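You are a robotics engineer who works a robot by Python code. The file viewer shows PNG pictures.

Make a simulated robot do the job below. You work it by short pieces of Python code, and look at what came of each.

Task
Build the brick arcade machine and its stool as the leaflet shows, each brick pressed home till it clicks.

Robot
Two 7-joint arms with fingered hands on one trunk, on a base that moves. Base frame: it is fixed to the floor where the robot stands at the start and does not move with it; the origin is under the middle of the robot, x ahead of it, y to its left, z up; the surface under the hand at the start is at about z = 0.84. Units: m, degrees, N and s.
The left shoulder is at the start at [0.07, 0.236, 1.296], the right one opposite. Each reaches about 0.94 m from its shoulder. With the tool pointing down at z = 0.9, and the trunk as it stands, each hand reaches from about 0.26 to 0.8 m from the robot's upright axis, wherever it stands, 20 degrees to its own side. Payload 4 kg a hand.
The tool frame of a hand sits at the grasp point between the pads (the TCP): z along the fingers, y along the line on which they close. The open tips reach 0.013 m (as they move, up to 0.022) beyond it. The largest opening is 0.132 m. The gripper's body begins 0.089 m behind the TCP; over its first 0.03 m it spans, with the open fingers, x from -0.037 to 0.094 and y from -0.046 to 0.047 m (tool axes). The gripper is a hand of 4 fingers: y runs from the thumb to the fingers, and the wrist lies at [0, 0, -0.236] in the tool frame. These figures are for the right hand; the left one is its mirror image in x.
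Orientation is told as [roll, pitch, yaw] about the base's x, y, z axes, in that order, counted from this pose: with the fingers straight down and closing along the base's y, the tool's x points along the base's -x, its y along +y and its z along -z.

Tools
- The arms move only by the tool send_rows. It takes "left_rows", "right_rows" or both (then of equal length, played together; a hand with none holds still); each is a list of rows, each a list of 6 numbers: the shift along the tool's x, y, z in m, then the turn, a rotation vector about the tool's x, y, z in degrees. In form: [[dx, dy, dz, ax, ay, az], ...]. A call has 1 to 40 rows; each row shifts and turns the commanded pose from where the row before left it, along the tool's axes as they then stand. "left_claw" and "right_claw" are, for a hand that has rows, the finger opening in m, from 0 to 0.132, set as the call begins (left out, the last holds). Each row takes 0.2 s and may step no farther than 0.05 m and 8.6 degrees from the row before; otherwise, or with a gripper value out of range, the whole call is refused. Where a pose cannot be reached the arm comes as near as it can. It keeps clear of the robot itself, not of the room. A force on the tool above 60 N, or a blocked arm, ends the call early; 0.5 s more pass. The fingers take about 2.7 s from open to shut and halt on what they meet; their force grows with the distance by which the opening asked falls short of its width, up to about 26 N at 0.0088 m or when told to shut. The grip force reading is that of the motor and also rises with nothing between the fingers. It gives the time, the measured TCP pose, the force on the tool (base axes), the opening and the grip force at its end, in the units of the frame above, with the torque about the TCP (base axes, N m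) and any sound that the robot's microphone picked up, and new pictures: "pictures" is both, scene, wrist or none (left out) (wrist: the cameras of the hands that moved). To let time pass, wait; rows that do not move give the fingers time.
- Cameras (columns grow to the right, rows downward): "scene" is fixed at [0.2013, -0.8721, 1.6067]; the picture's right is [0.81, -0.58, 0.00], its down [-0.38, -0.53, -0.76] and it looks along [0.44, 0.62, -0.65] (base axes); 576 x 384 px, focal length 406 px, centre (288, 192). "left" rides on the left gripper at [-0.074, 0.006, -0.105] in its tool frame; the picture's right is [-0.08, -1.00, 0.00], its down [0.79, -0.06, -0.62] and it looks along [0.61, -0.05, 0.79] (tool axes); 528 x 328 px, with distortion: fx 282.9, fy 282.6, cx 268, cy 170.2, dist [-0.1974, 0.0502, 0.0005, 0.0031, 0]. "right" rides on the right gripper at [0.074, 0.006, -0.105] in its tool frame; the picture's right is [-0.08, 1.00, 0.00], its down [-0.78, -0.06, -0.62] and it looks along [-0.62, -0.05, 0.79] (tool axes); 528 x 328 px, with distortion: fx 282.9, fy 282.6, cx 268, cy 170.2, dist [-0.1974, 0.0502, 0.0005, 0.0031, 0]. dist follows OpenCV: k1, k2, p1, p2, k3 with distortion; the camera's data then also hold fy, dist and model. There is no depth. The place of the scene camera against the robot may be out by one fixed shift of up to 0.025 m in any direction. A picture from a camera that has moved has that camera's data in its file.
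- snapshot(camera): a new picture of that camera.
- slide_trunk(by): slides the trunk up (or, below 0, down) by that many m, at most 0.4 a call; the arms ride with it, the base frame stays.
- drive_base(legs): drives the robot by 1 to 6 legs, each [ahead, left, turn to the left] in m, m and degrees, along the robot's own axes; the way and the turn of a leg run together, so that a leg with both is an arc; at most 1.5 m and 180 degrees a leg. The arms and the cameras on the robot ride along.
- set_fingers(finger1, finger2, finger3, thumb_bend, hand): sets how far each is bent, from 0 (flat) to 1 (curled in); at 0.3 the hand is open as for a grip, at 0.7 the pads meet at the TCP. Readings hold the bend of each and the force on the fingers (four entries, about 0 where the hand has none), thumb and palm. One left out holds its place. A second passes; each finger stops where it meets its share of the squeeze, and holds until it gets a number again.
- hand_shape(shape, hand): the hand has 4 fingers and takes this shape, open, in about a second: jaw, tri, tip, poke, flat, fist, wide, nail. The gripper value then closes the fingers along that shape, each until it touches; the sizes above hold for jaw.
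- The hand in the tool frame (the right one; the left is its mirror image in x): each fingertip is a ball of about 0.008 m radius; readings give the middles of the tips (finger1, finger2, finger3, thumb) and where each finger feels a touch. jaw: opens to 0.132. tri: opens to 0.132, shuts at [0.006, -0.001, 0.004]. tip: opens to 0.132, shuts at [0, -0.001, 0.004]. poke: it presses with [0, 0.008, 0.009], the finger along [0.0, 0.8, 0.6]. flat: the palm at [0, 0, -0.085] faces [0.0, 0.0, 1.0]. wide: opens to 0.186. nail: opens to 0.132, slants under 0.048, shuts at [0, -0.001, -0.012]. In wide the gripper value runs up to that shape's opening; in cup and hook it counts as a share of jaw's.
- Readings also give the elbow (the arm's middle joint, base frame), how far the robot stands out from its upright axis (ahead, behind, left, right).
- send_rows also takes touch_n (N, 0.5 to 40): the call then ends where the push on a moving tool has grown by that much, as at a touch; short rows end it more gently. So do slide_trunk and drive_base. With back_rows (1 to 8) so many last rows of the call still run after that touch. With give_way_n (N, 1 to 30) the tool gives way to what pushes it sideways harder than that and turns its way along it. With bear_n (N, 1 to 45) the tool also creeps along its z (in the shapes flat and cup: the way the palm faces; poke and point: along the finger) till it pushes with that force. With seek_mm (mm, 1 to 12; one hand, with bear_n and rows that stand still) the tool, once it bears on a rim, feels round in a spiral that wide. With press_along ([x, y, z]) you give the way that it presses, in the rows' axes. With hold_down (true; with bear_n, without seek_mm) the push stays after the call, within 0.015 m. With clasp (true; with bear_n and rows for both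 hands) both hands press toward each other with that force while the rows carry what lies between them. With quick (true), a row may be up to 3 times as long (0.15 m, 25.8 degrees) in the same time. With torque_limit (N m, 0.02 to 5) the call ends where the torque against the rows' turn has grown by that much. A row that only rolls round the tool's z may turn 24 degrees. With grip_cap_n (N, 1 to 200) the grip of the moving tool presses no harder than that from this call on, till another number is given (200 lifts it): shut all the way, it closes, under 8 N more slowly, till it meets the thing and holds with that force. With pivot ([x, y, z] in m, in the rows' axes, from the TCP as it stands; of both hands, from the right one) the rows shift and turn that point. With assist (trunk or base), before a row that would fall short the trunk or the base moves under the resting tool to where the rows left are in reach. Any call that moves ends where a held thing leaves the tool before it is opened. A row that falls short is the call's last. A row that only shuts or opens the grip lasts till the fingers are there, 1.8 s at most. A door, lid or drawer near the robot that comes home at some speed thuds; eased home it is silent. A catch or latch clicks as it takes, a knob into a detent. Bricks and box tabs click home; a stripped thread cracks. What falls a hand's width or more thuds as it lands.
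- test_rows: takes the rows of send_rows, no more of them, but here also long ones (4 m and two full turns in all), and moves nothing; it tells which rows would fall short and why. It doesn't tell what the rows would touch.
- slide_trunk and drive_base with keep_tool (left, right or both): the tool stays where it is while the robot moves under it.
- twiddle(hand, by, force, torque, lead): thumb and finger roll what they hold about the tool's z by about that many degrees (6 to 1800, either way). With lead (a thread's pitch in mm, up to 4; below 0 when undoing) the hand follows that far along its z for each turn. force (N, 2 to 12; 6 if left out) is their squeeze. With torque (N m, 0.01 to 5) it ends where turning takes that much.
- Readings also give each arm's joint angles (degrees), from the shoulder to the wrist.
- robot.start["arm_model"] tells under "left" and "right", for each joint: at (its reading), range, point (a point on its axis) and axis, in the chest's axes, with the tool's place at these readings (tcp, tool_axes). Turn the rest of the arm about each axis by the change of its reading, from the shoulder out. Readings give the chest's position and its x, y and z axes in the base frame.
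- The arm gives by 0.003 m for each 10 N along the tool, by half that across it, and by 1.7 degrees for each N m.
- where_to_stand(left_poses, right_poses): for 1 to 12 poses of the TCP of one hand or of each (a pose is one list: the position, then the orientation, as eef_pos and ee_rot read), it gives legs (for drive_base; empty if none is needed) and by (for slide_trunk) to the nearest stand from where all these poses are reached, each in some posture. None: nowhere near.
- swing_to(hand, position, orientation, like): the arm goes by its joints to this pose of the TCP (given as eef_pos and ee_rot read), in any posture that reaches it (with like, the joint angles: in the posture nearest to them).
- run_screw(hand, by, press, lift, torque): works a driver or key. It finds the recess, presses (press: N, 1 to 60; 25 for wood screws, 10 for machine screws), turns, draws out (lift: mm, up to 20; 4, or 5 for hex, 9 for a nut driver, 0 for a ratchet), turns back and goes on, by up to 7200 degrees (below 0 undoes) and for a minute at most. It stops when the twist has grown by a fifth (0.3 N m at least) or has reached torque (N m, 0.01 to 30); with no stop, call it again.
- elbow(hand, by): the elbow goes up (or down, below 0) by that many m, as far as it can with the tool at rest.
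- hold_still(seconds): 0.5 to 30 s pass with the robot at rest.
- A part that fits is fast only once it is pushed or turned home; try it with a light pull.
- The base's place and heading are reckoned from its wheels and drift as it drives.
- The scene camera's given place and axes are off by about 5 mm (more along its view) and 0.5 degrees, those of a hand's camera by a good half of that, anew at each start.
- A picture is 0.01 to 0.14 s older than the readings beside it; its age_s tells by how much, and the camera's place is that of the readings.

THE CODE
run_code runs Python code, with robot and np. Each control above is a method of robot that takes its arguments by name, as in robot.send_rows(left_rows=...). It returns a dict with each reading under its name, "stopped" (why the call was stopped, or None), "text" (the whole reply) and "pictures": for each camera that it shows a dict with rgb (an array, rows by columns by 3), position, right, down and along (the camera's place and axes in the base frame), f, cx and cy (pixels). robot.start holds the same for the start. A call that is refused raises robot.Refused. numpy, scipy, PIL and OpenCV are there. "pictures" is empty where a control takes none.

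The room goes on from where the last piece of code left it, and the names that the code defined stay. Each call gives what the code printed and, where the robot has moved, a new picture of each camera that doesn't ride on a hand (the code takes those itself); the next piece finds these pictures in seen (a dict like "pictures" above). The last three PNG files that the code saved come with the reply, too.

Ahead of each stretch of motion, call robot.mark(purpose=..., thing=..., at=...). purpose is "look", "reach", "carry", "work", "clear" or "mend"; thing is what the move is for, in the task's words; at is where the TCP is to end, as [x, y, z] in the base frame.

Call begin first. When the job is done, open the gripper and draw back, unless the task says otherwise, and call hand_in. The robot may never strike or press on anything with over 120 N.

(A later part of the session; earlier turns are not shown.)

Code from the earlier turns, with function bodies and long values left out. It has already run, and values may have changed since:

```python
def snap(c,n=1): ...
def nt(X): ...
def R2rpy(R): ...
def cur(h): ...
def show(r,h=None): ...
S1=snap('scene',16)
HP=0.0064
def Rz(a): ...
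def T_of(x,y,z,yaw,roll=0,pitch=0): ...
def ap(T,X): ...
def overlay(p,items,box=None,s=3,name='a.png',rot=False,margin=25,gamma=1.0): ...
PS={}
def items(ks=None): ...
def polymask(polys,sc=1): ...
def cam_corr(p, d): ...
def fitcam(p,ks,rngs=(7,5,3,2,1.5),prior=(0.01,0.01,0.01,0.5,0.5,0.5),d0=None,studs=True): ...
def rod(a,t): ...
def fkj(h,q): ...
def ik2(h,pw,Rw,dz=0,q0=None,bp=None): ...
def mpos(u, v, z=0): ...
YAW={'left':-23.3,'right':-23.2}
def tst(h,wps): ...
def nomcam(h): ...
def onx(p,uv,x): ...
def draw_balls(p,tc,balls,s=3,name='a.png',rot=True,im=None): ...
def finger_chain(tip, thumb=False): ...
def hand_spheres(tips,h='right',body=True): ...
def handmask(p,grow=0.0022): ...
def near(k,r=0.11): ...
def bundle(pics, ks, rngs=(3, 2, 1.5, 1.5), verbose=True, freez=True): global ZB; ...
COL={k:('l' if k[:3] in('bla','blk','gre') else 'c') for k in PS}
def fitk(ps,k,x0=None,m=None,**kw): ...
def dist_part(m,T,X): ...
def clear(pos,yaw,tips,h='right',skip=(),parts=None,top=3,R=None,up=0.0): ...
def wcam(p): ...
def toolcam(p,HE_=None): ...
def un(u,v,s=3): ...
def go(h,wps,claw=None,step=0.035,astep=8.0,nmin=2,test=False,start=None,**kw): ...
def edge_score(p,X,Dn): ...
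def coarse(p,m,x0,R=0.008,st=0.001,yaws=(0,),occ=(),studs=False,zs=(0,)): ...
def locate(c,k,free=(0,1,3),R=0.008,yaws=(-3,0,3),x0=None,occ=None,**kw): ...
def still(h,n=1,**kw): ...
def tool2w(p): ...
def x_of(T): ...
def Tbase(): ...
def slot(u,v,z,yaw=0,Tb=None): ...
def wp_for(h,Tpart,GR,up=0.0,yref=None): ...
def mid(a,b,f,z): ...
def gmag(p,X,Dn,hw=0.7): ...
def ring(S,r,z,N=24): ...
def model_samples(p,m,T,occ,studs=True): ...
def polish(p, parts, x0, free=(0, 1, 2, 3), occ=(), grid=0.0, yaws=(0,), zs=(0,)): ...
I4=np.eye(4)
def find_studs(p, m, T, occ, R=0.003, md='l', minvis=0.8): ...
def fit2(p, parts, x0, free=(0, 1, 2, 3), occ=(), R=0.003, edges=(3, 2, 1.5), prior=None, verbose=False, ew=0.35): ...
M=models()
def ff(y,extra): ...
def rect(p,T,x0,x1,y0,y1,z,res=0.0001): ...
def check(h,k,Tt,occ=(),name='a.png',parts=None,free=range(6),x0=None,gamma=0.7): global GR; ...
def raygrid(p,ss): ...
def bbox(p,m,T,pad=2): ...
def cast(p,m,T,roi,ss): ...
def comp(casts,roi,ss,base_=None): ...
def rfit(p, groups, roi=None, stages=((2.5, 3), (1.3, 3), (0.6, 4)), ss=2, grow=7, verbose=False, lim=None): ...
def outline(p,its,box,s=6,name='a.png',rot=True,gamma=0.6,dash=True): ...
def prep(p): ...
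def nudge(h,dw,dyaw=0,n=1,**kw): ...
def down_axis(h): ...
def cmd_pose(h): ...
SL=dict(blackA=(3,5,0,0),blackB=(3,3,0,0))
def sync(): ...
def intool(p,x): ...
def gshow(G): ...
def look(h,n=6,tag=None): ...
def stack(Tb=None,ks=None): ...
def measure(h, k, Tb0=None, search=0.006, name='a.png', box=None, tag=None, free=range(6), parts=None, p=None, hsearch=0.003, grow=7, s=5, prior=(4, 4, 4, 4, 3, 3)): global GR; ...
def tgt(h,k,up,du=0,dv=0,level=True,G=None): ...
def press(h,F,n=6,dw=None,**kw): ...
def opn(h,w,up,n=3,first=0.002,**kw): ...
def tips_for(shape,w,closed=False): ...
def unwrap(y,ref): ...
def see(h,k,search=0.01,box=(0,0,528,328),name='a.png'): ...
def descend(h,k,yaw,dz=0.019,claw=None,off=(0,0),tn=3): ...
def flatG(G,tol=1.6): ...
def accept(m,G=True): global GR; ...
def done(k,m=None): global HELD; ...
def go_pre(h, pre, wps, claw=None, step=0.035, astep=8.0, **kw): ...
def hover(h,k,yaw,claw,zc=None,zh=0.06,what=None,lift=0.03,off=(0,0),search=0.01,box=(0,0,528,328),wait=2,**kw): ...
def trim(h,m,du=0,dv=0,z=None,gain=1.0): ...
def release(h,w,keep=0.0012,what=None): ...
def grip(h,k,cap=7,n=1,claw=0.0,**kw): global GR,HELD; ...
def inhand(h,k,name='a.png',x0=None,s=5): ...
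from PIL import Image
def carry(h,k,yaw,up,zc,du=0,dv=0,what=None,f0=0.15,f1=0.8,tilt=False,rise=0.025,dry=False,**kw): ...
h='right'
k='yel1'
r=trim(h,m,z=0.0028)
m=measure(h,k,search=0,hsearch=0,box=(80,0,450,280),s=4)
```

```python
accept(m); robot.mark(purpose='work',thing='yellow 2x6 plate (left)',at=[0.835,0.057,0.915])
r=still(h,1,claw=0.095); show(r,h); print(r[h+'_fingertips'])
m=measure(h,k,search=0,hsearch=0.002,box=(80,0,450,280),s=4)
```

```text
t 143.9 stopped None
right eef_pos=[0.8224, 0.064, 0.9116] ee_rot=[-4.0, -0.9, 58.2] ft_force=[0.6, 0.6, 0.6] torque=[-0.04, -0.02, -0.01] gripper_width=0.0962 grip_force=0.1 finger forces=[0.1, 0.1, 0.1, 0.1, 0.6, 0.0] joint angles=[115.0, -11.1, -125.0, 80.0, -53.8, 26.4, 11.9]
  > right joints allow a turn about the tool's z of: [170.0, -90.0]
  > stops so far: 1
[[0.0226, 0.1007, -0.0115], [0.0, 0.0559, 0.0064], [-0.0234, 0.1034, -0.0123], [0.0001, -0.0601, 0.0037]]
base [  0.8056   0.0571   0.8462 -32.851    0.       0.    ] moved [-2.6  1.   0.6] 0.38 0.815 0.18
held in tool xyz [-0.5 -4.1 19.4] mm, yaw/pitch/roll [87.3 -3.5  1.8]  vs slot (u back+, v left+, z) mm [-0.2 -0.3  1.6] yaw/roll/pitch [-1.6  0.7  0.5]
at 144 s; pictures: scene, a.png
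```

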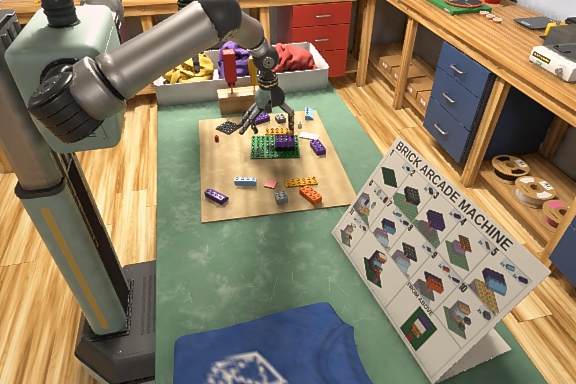

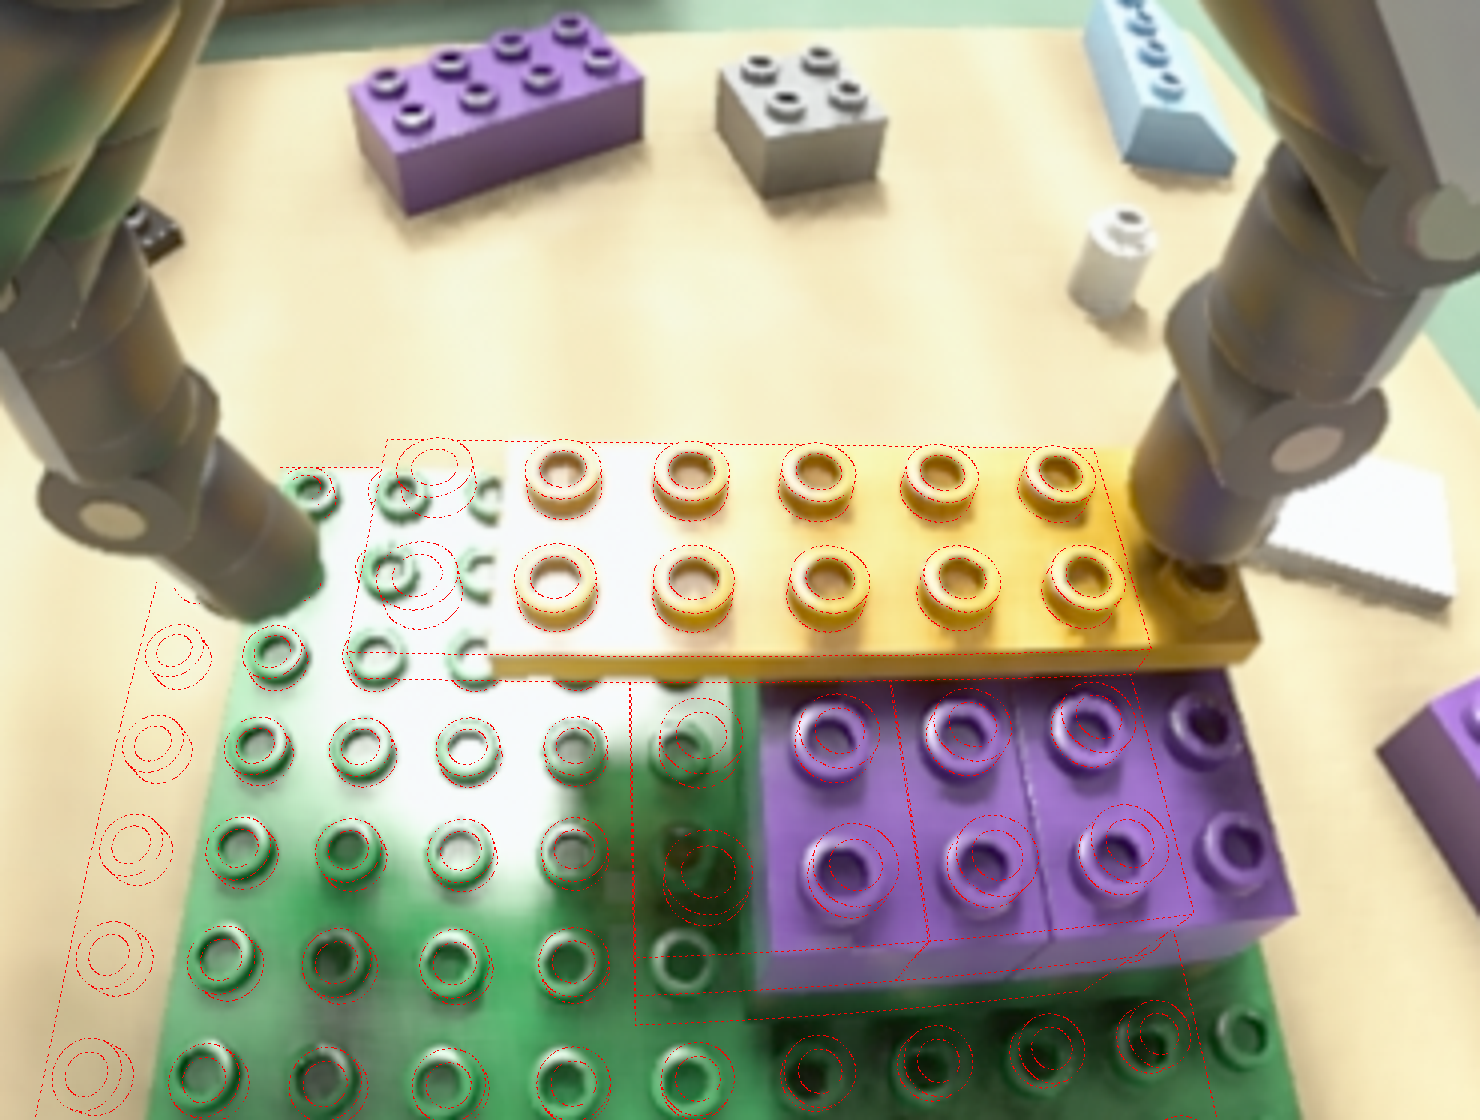

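```python
print(r.get('right_touch'))
xb0=m['xb'].copy(); xb0[:2]+=(Rz(xb0[3])@[0.015,0,0])[:2]
GR=intool(m['p'],x_of(slot(*SL[k],Tb=T_of(*xb0))@T_of(0,0,0.003,0)))
m=measure(h,k,Tb0=xb0,search=0.003,hsearch=0.002,p=m['p'],box=(80,0,450,280),s=4)
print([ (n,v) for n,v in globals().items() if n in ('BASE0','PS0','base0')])
print(type(S1), S1.keys() if isinstance(S1,dict) else None)
Image.fromarray(m['p']['rgb'][::-1,::-1][130:230,340:450]).resize((1100,1000),Image.BICUBIC).point(lambda v:255*(v/255)**0.6).save('/tmp/c.png')
```

```text
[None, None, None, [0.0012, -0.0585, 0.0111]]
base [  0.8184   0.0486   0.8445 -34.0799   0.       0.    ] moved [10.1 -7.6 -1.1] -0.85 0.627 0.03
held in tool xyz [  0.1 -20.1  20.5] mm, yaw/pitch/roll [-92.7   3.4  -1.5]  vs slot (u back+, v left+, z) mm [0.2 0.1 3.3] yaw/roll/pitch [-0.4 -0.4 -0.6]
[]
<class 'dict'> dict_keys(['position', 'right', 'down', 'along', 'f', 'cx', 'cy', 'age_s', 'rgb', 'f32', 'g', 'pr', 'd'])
at 144 s; pictures: a.png, c.png
```

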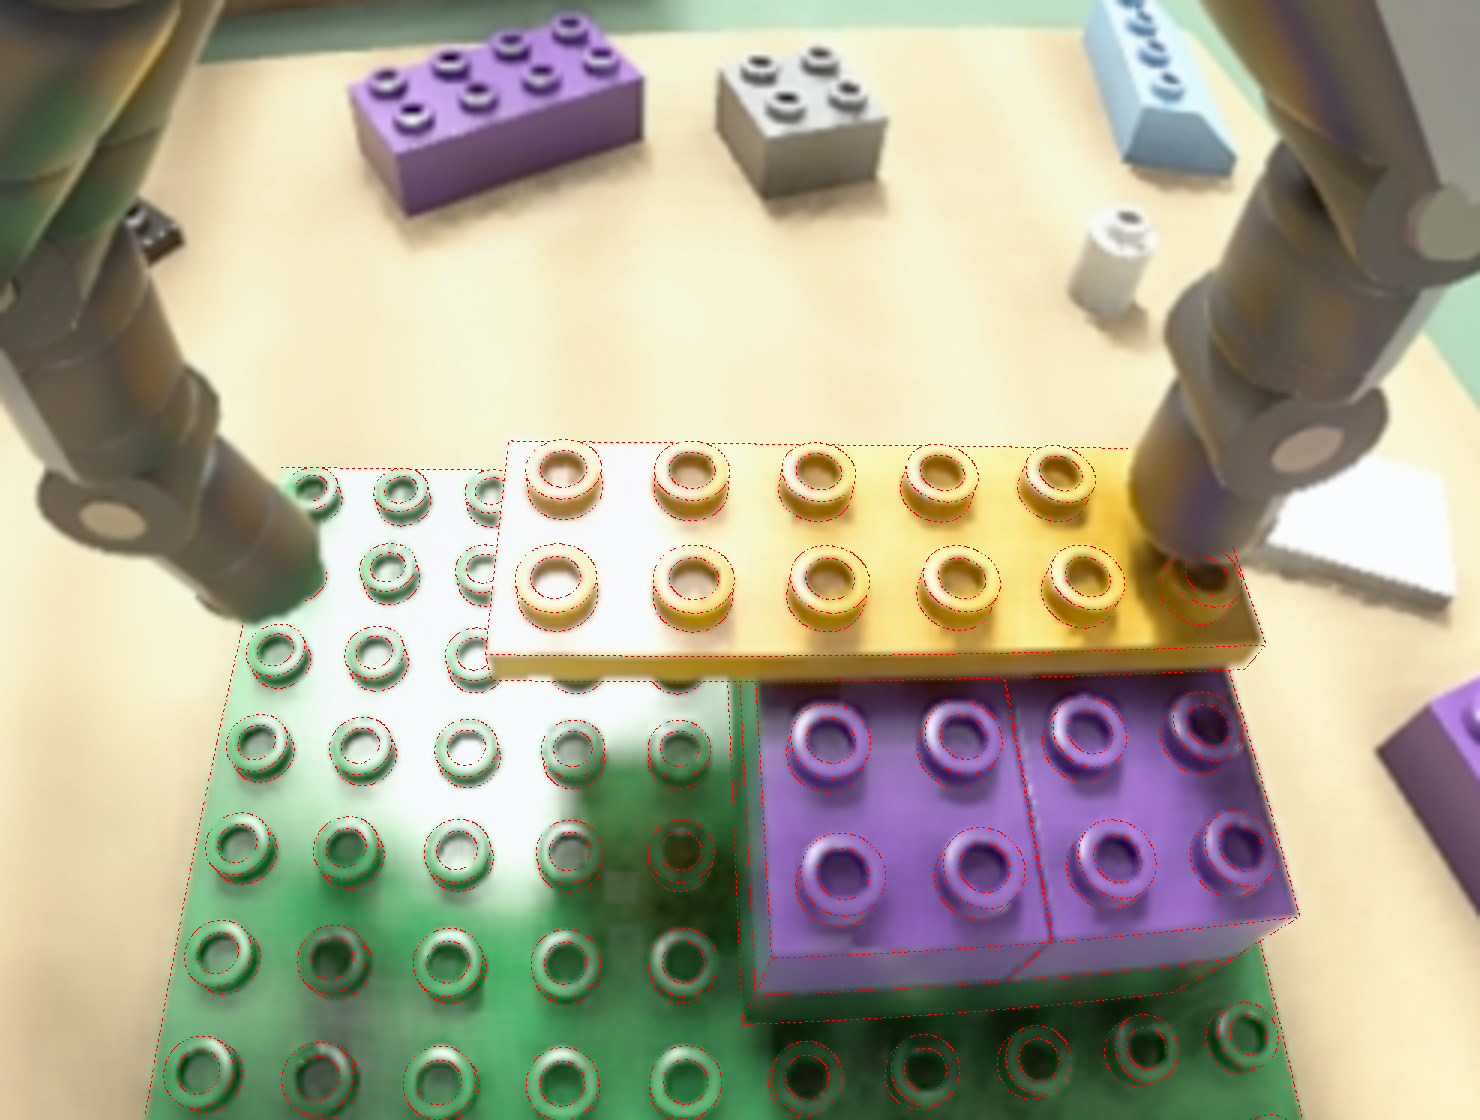

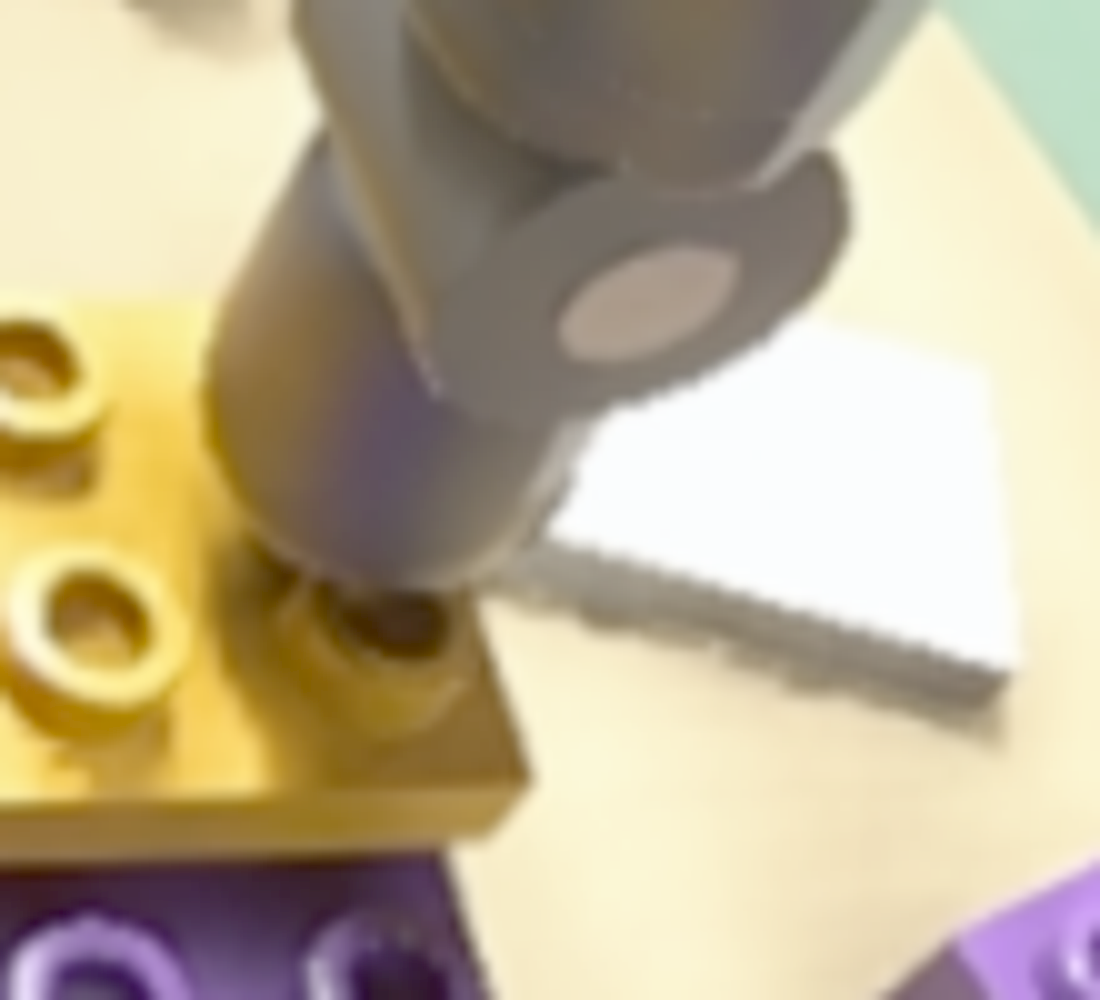

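```python
accept(m,G=False); mlast=m
c0=cam_corr(S1,S1['d'])
best=None
for dx in (-0.035,-0.025,-0.015):
    for dy in (0.005,0.018,0.03):
        pass
x0=PS['base'].copy(); x0[:2]=[0.787,0.065]; x0[3]=-29; x0[2]=0.8428
x=polish(c0,[(M['base'],I4,COL['base'])],x0,free=(0,1,3),grid=0.02,yaws=(-3,0,3))[0]; print(x, PS['base'][:2]-x[:2], nt(x[:3]), nt(PS['base'][:3]))
overlay(c0,[(M['base'],T_of(*x))],s=8,name='a.png')
```

```text
[  0.8051   0.0684   0.8428 -28.7431   0.       0.    ] [ 0.0133 -0.0198] [[0.721 0.365 0.843]] [[0.741 0.352 0.844]]
at 144 s; pictures: none, as the robot has not moved
```

```python
Sn=snap('scene',4); cn=cam_corr(Sn,S1['d'])
a=overlay(c0,[(M['base'],T_of(*x))],box=(230,115,330,175),s=8,name=None)
b=overlay(cn,[(M['base'],T_of(*PS['base']))],box=(230,115,330,175),s=8,name=None)
im=Image.new('RGB',(800,960)); im.paste(a,(0,0)); im.paste(b,(0,480)); im.save('a.png')
```

```text
at 144 s; pictures: a.png
```

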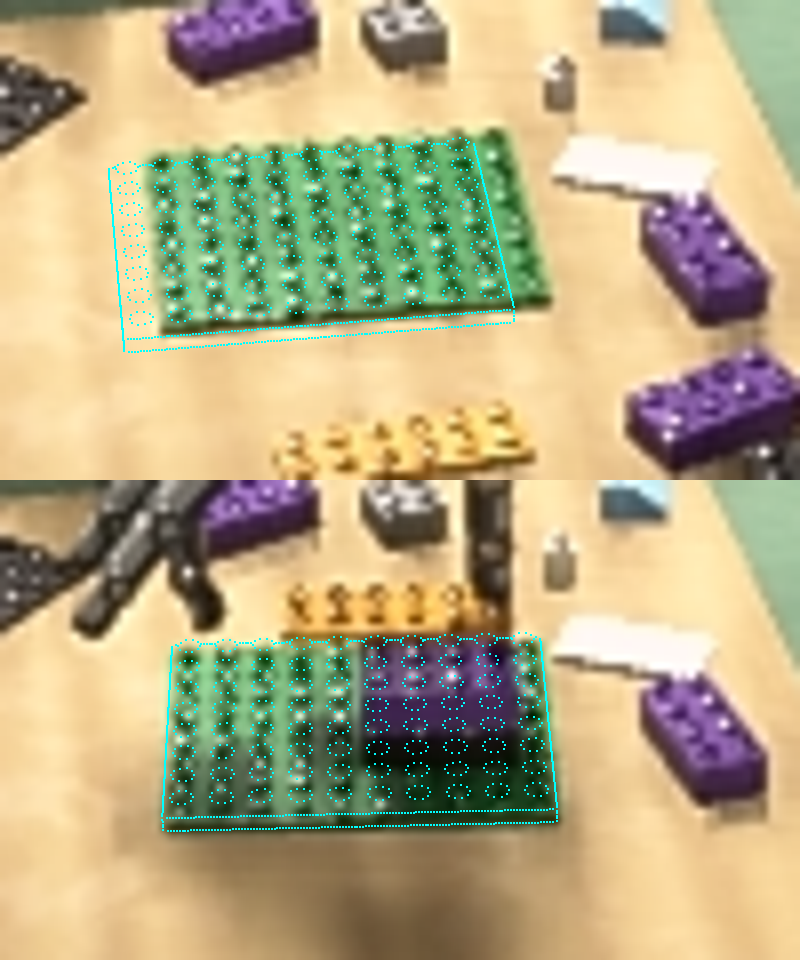

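```python
def top_xy(k,du=0.0,dv=0.0):
    Ts=slot(*SL[k]); return Ts[:3,3]+Rz(PS['base'][3])@[du,dv,0]
q=top_xy(k,0.016); zt=q[2]+0.0033+HP+0.0043
robot.mark(purpose='work',thing='yellow 2x6 plate (left)',at=[float(q[0]),float(q[1]),float(zt+0.009)])
r=nudge(h,[0,0,0.007]); show(r,h)
a=np.r_[cur(h)[0],YAW[h],-4.0,-0.9]; w=np.array([q[0],q[1],zt+0.021,PS['base'][3]+90,0,0])
r=go(h,[mid(a,w,0.3,zt+0.027),mid(a,w,0.8,zt+0.025),w],claw=0.018,step=0.005,astep=1.2); show(r,h); print(r[h+'_fingertips'])
p=look(h); GR=intool(p,x_of(slot(*SL[k])@T_of(0,0,0.0033,0)))
m=measure(h,k,search=0.003,hsearch=0.002,p=p,box=(80,0,450,280),s=4)
```

```text
t 144.5 stopped None
right eef_pos=[0.8204, 0.0647, 0.9193] ee_rot=[-3.9, -0.9, 58.2] ft_force=[0.3, -0.8, 0.7] torque=[0.01, 0.0, 0.05] gripper_width=0.0979 grip_force=0.1 finger forces=[0.0, 0.1, 0.1, 0.0, 0.1, 0.1] joint angles=[115.7, -10.7, -124.5, 80.3, -54.2, 27.0, 11.8]
  > right joints allow a turn about the tool's z of: [170.0, -90.0]
  > stops so far: 1
t 147.1 stopped None
right eef_pos=[0.8553, 0.0428, 0.9249] ee_rot=[-0.1, -0.1, 55.9] ft_force=[-0.2, 0.9, 0.4] torque=[0.01, -0.01, -0.01] gripper_width=0.0188 grip_force=0.0 finger forces=[0.0, 0.0, 0.0, 0.0, 0.0, 0.0] joint angles=[112.3, -13.7, -127.3, 65.4, -58.0, 36.5, 3.3]
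  > right joints allow a turn about the tool's z of: [180.0, -190.0]
  > stops so far: 1
[[0.0229, 0.1003, -0.0106], [0.0, 0.014, 0.0045], [-0.0224, 0.1021, -0.0112], [0.0006, -0.0196, 0.0033]]
base [  0.8181   0.0487   0.8443 -34.1229   0.       0.    ] moved [-0.3  0.1 -0.1] -0.04 0.609 0.06
held in tool xyz [ 0.2 18.  31.7] mm, yaw/pitch/roll [-90.1  -0.5  -0.7]  vs slot (u back+, v left+, z) mm [ 0.1 -0.2  4. ] yaw/roll/pitch [-0.1 -0.6 -0.6]
at 147 s; pictures: scene, a.png
```

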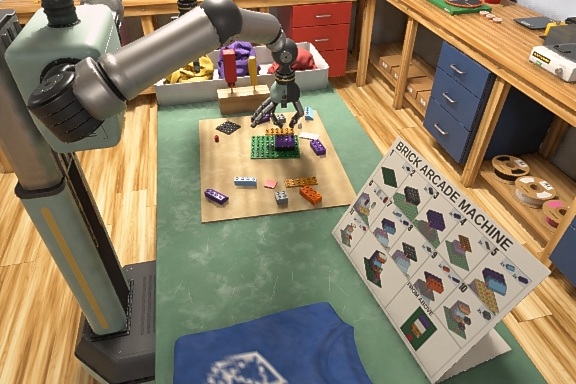

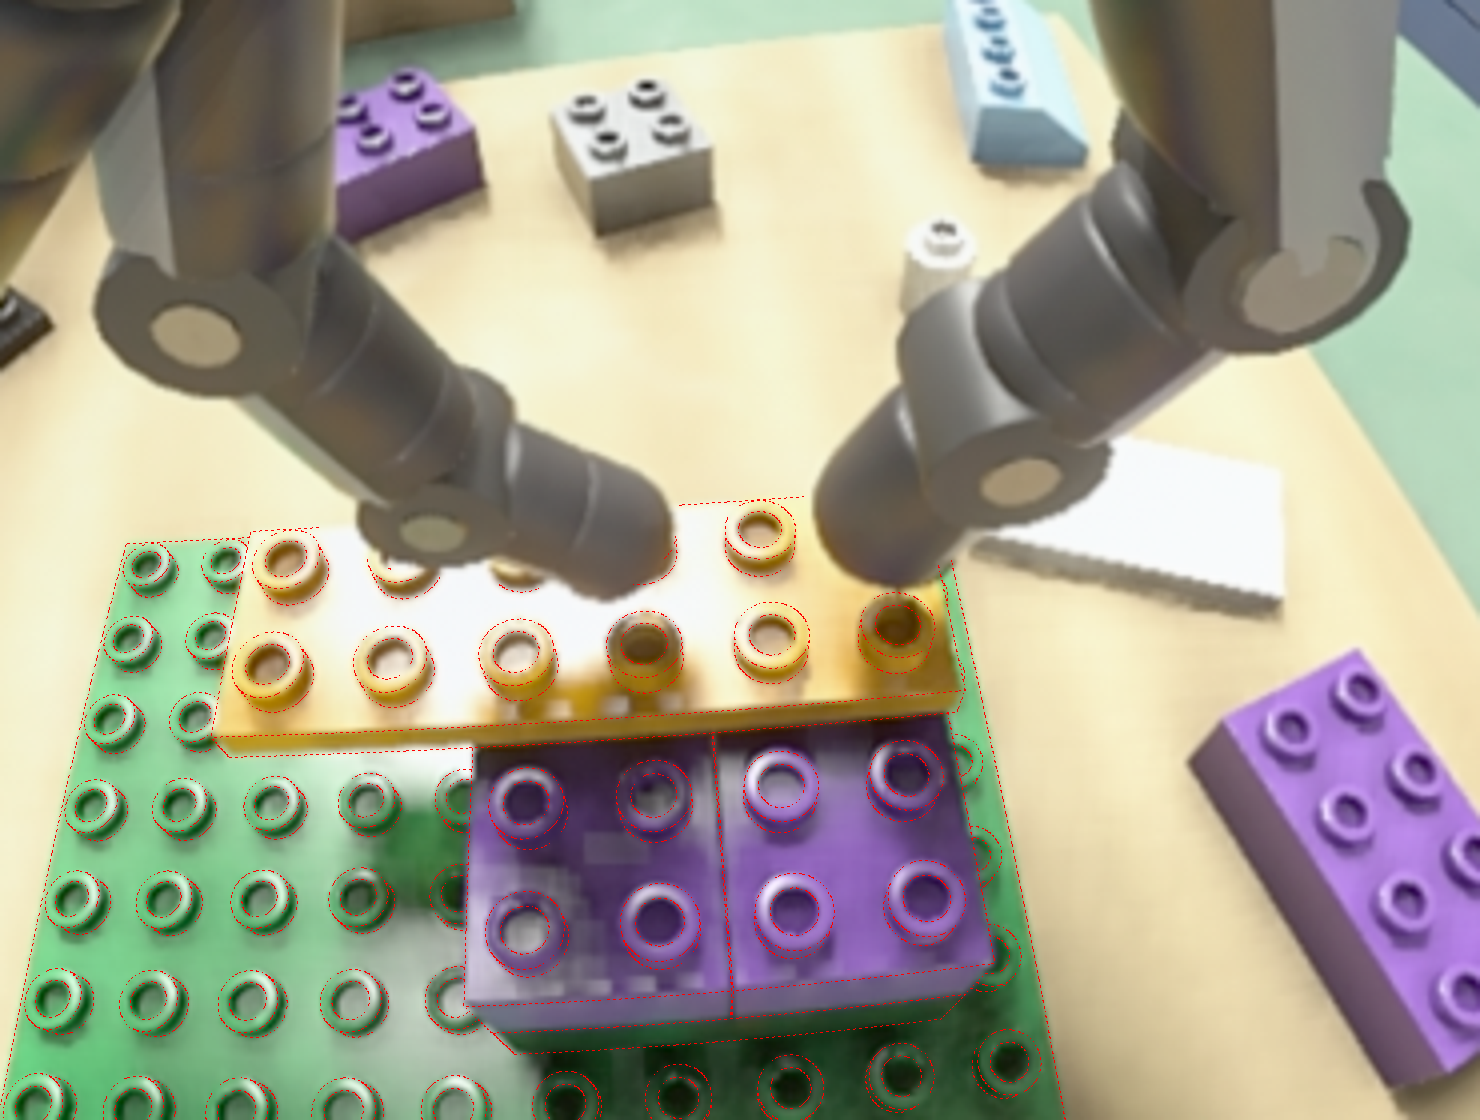

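```python
accept(m,G=False); r=press(h,24,9)
m=measure(h,k,search=0.002,hsearch=0.002,p=None,box=(80,0,450,280),s=4) if 'click' not in r['text'] else None
```

```text
t 149.4 stopped None
right eef_pos=[0.8582, 0.0428, 0.9152] ee_rot=[-1.3, -0.3, 55.7] ft_force=[-0.7, -0.7, 24.4] torque=[-0.31, -0.33, -0.03] gripper_width=0.0166 grip_force=0.1 finger forces=[0.1, 1.8, 0.0, 0.0, 23.6, 0.0] joint angles=[111.0, -14.0, -127.7, 64.9, -57.5, 34.5, 3.6]
  > right joints allow a turn about the tool's z of: [180.0, -190.0]
  > stops so far: 1
mean [0.6, -0.67, 17.48] [[0.0226, 0.1031, -0.0117], [0.0002, 0.0181, 0.0064], [-0.0227, 0.1024, -0.0116], [0.0, -0.0178, 0.0035]]
base [  0.8184   0.0496   0.8444 -34.0613   0.       0.    ] moved [0.3 0.9 0.1] 0.06 0.714 0.1
held in tool xyz [-3.8 22.6 31.3] mm, yaw/pitch/roll [-92.9   0.5   0.5]  vs slot (u back+, v left+, z) mm [-1.1  4.7 -5.8] yaw/roll/pitch [-3.1  0.9 -0.8]
at 149 s; pictures: scene, a.png
```

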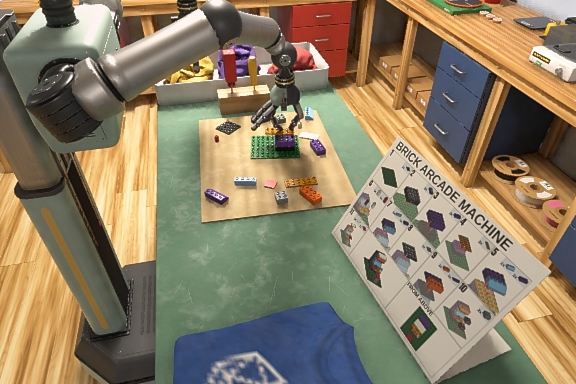

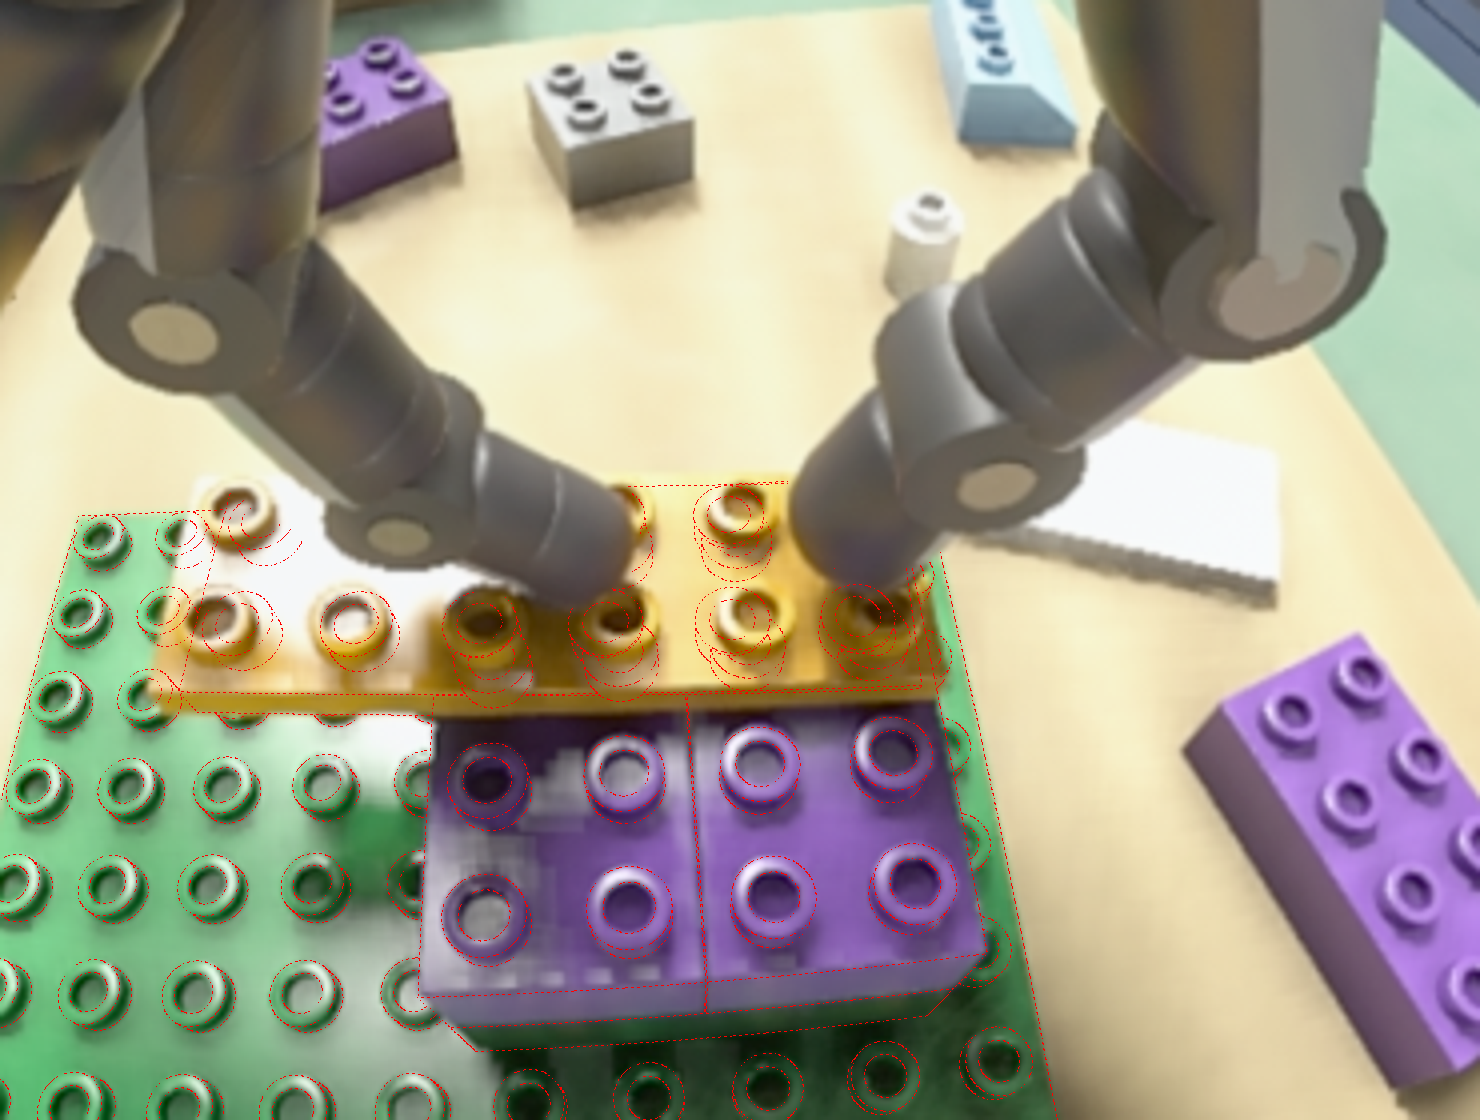

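```python
print(r.get('right_touch'))
def seat(h,k,z=0.003,p=None,box=(80,0,450,280),s=4,search=0.002,pitch=0,**kw):
    global GR
    p=look(h) if p is None else p; GR=intool(p,x_of(slot(*SL[k])@T_of(0,0,z,0,0,pitch)))
    return measure(h,k,search=search,hsearch=0,p=p,box=box,s=s,**kw)
m=seat(h,k,0.003,p=m['p'],pitch=3,prior=(4,4,4,4,5,5))
```

```text
[None, [0.0038, 0.015, 0.0128], None, [0.002, -0.0184, 0.0132]]
base [  0.8184   0.0496   0.8444 -34.0678   0.       0.    ] moved [0.3 0.9 0.1] 0.06 0.669 0.21
held in tool xyz [ 0.8 21.2 21.7] mm, yaw/pitch/roll [-90.3   5.4   0.7]  vs slot (u back+, v left+, z) mm [0.  0.  3.8] yaw/roll/pitch [-0.5  1.   4.1]
at 149 s; pictures: a.png
```

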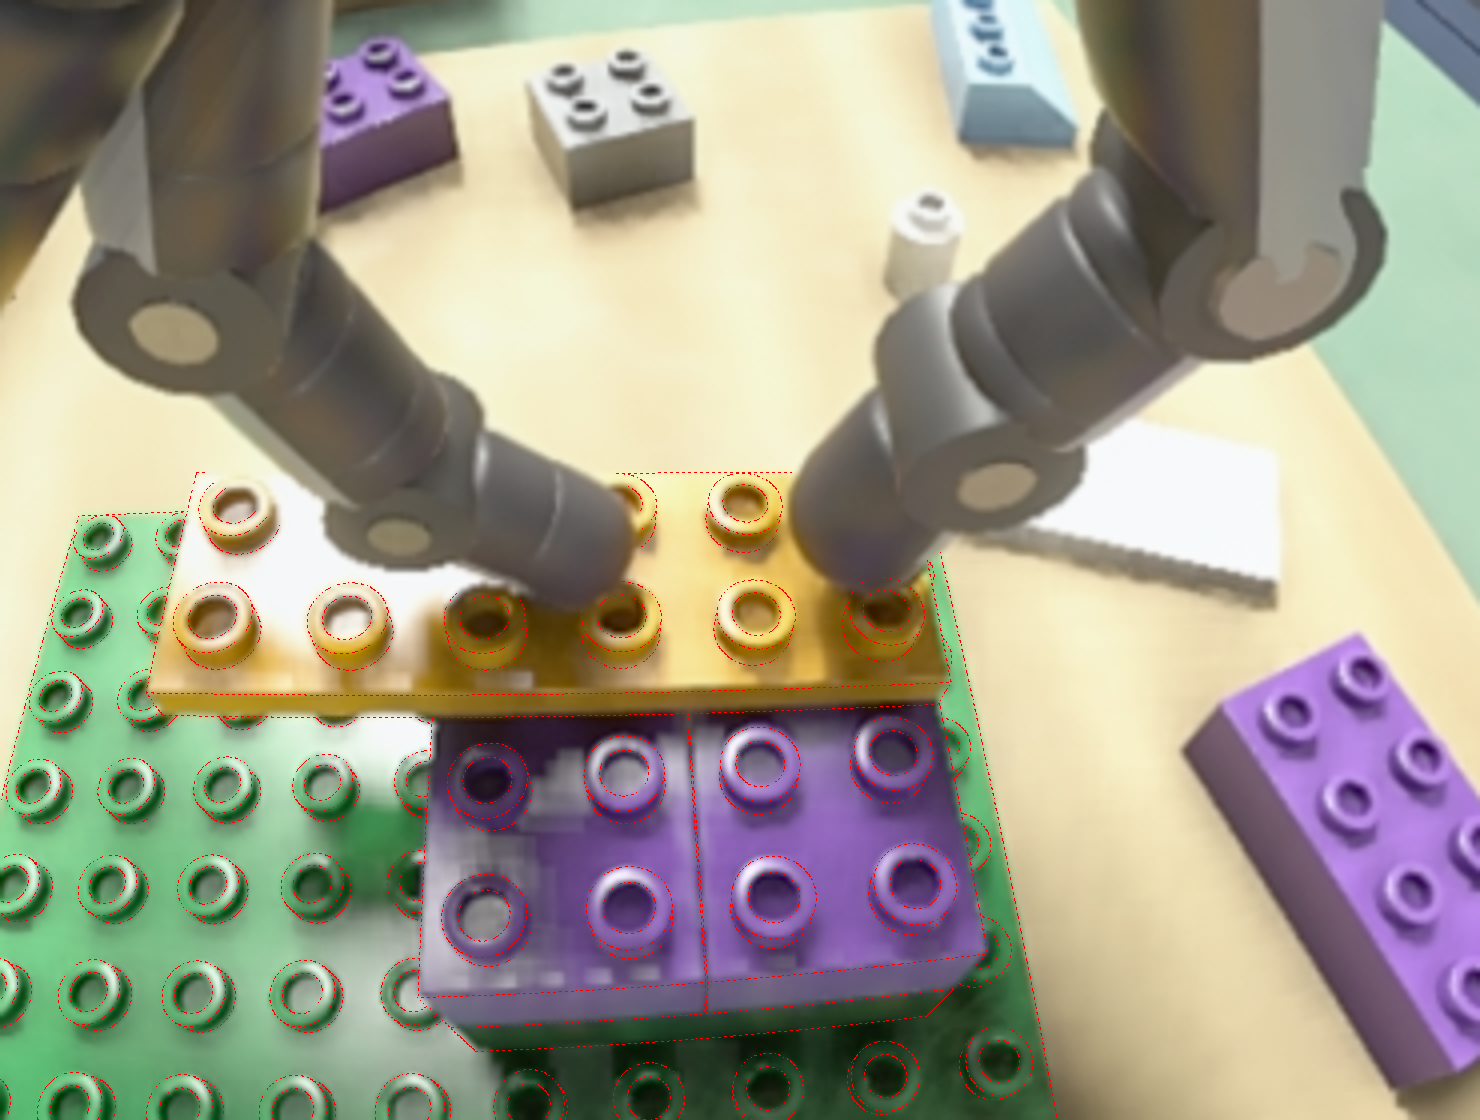

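```python
accept(m,G=False)
q=top_xy(k,-0.001); robot.mark(purpose='work',thing='yellow 2x6 plate (left)',at=[float(q[0]),float(q[1]),0.912])
pc,Rc,_=cmd_pose(h); print(pc,R2rpy(Rc))
r=nudge(h,[0,0,0.9265-pc[2]],n=2); show(r,h)
r=go(h,[[q[0],q[1],0.9255,PS['base'][3]+90,0,0]],claw=0.004,step=0.008,nmin=3); show(r,h); print(r[h+'_fingertips'])
m=seat(h,k,0.0035,pitch=3,prior=(4,4,4,4,5,5))
```

```text
[0.8541 0.0438 0.9045] [ 0.1389 -0.0161 55.8903]
t 150.3 stopped None
right eef_pos=[0.8546, 0.0428, 0.9267] ee_rot=[0.1, 0.1, 56.1] ft_force=[0.3, 0.3, 0.0] torque=[0.02, -0.01, -0.01] gripper_width=0.0183 grip_force=0.1 finger forces=[0.1, 0.0, 0.0, 0.0, 0.0, 0.0] joint angles=[111.4, -13.6, -125.7, 63.9, -60.8, 36.1, 0.9]
  > right joints allow a turn about the tool's z of: [180.0, -190.0]
  > stops so far: 1
t 151.6 stopped None
right eef_pos=[0.8427, 0.0542, 0.9262] ee_rot=[0.1, 0.1, 56.1] ft_force=[0.4, -0.1, 0.1] torque=[0.0, -0.01, 0.02] gripper_width=0.0039 grip_force=0.1 finger forces=[0.0, 0.0, 0.1, 0.0, 0.0, 0.1] joint angles=[111.8, -12.7, -123.4, 67.8, -61.2, 33.7, 3.5]
  > right joints allow a turn about the tool's z of: [180.0, -110.0]
  > stops so far: 1
[[0.0224, 0.1004, -0.0092], [0.0004, 0.0088, 0.0047], [-0.0231, 0.0969, -0.0077], [-0.0004, -0.0122, 0.004]]
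base [  0.8192   0.0478   0.8454 -34.1121   0.       0.    ] moved [ 0.8 -1.8  1. ] -0.04 0.654 0.2
held in tool xyz [ 2.6 -0.1 32.1] mm, yaw/pitch/roll [-90.2   4.5  -0.3]  vs slot (u back+, v left+, z) mm [-0.1 -0.1  3.8] yaw/roll/pitch [ 0.  -0.4  4.6]
at 152 s; pictures: scene, a.png
```

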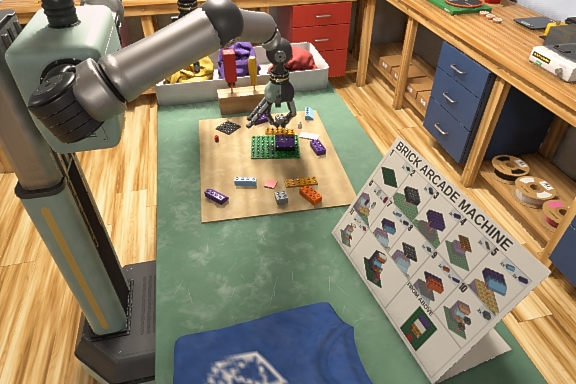

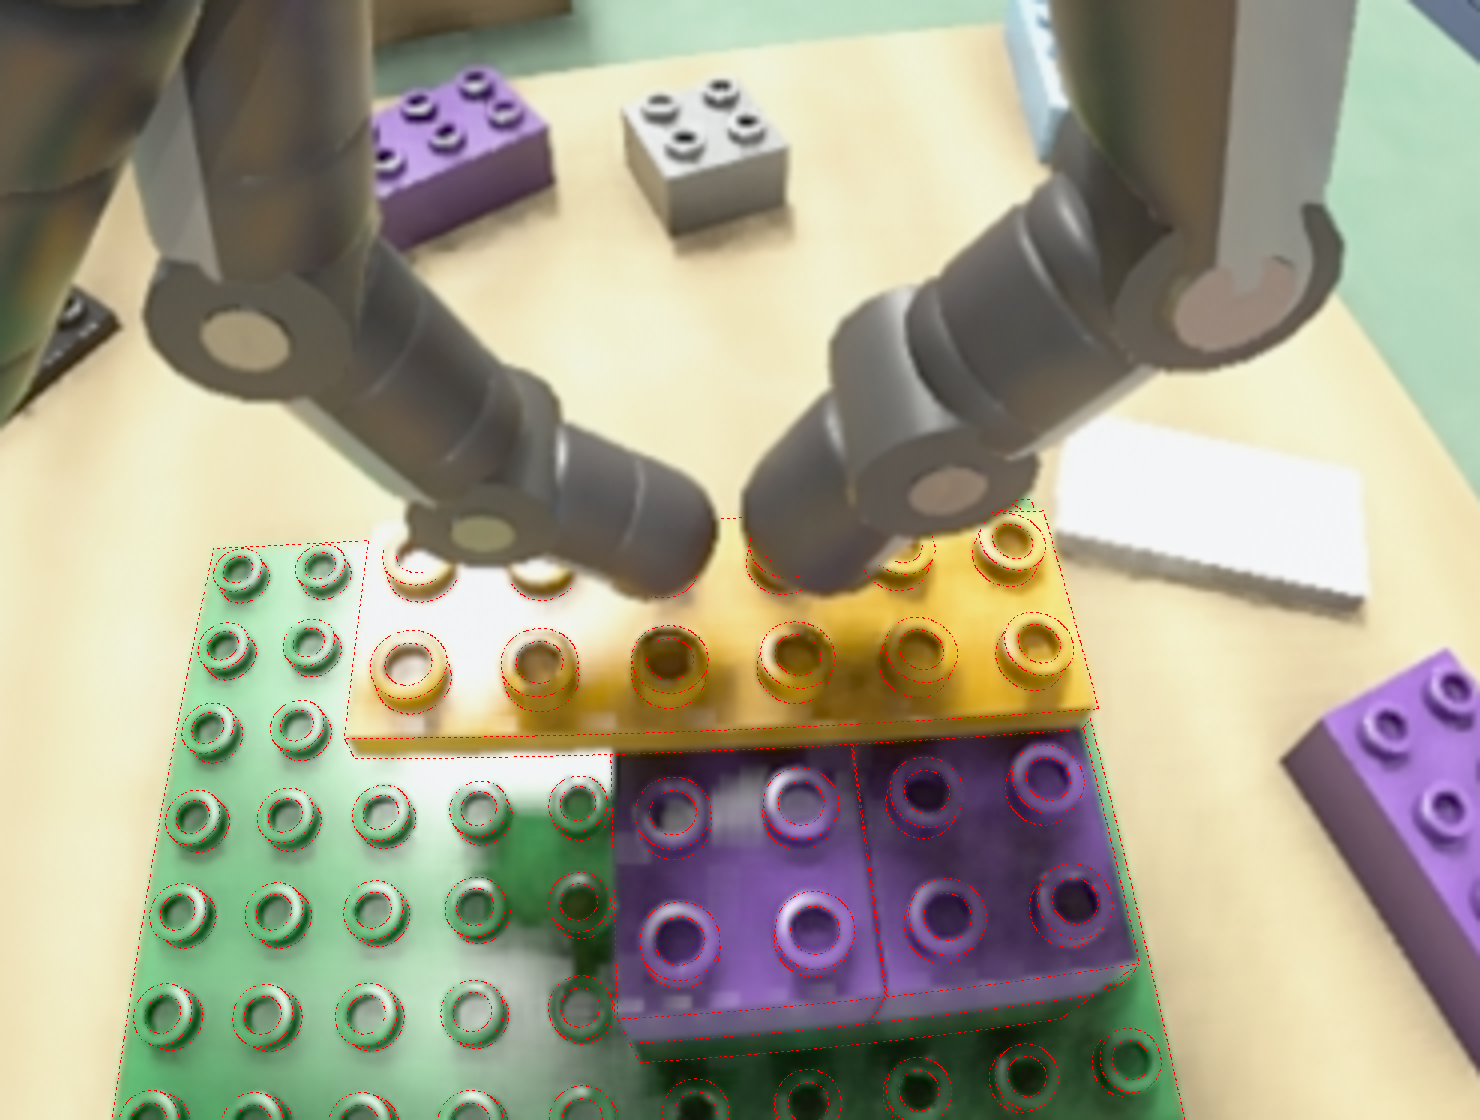

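```python
accept(m,G=False); r=press(h,25,9,dw=[0,-0.0015,0]); print(r.get('right_touch'))
m=seat(h,k,0.0005,prior=(4,4,4,4,5,5))
```

```text
t 153.9 stopped None
right eef_pos=[0.8436, 0.053, 0.9101] ee_rot=[-0.4, -0.2, 55.5] ft_force=[2.9, -1.8, 21.4] torque=[-0.13, -0.07, 0.0] gripper_width=0.0077 grip_force=3.9 finger forces=[0.0, 8.6, 0.0, 0.0, 19.5, 0.0] joint angles=[109.9, -12.7, -124.0, 67.4, -60.4, 31.6, 4.0]
  > right joints allow a turn about the tool's z of: [180.0, -110.0]
  > stops so far: 1
mean [-0.73, -0.72, 16.57] [[0.0232, 0.0893, -0.003], [-0.0003, 0.0059, 0.002], [-0.0229, 0.089, -0.0017], [0.0003, -0.0081, 0.0009]]
[None, [0.003, 0.0059, 0.006], None, [0.0008, -0.007, 0.0102]]
base [  0.8181   0.0491   0.8449 -34.2476   0.       0.    ] moved [-1.1  1.3 -0.5] -0.14 0.646 0.12
held in tool xyz [ 1.1  2.8 19.7] mm, yaw/pitch/roll [-89.6   0.5   2.3]  vs slot (u back+, v left+, z) mm [0.2 0.6 0.7] yaw/roll/pitch [0.1 2.5 0.1]
at 154 s; pictures: scene, a.png
```

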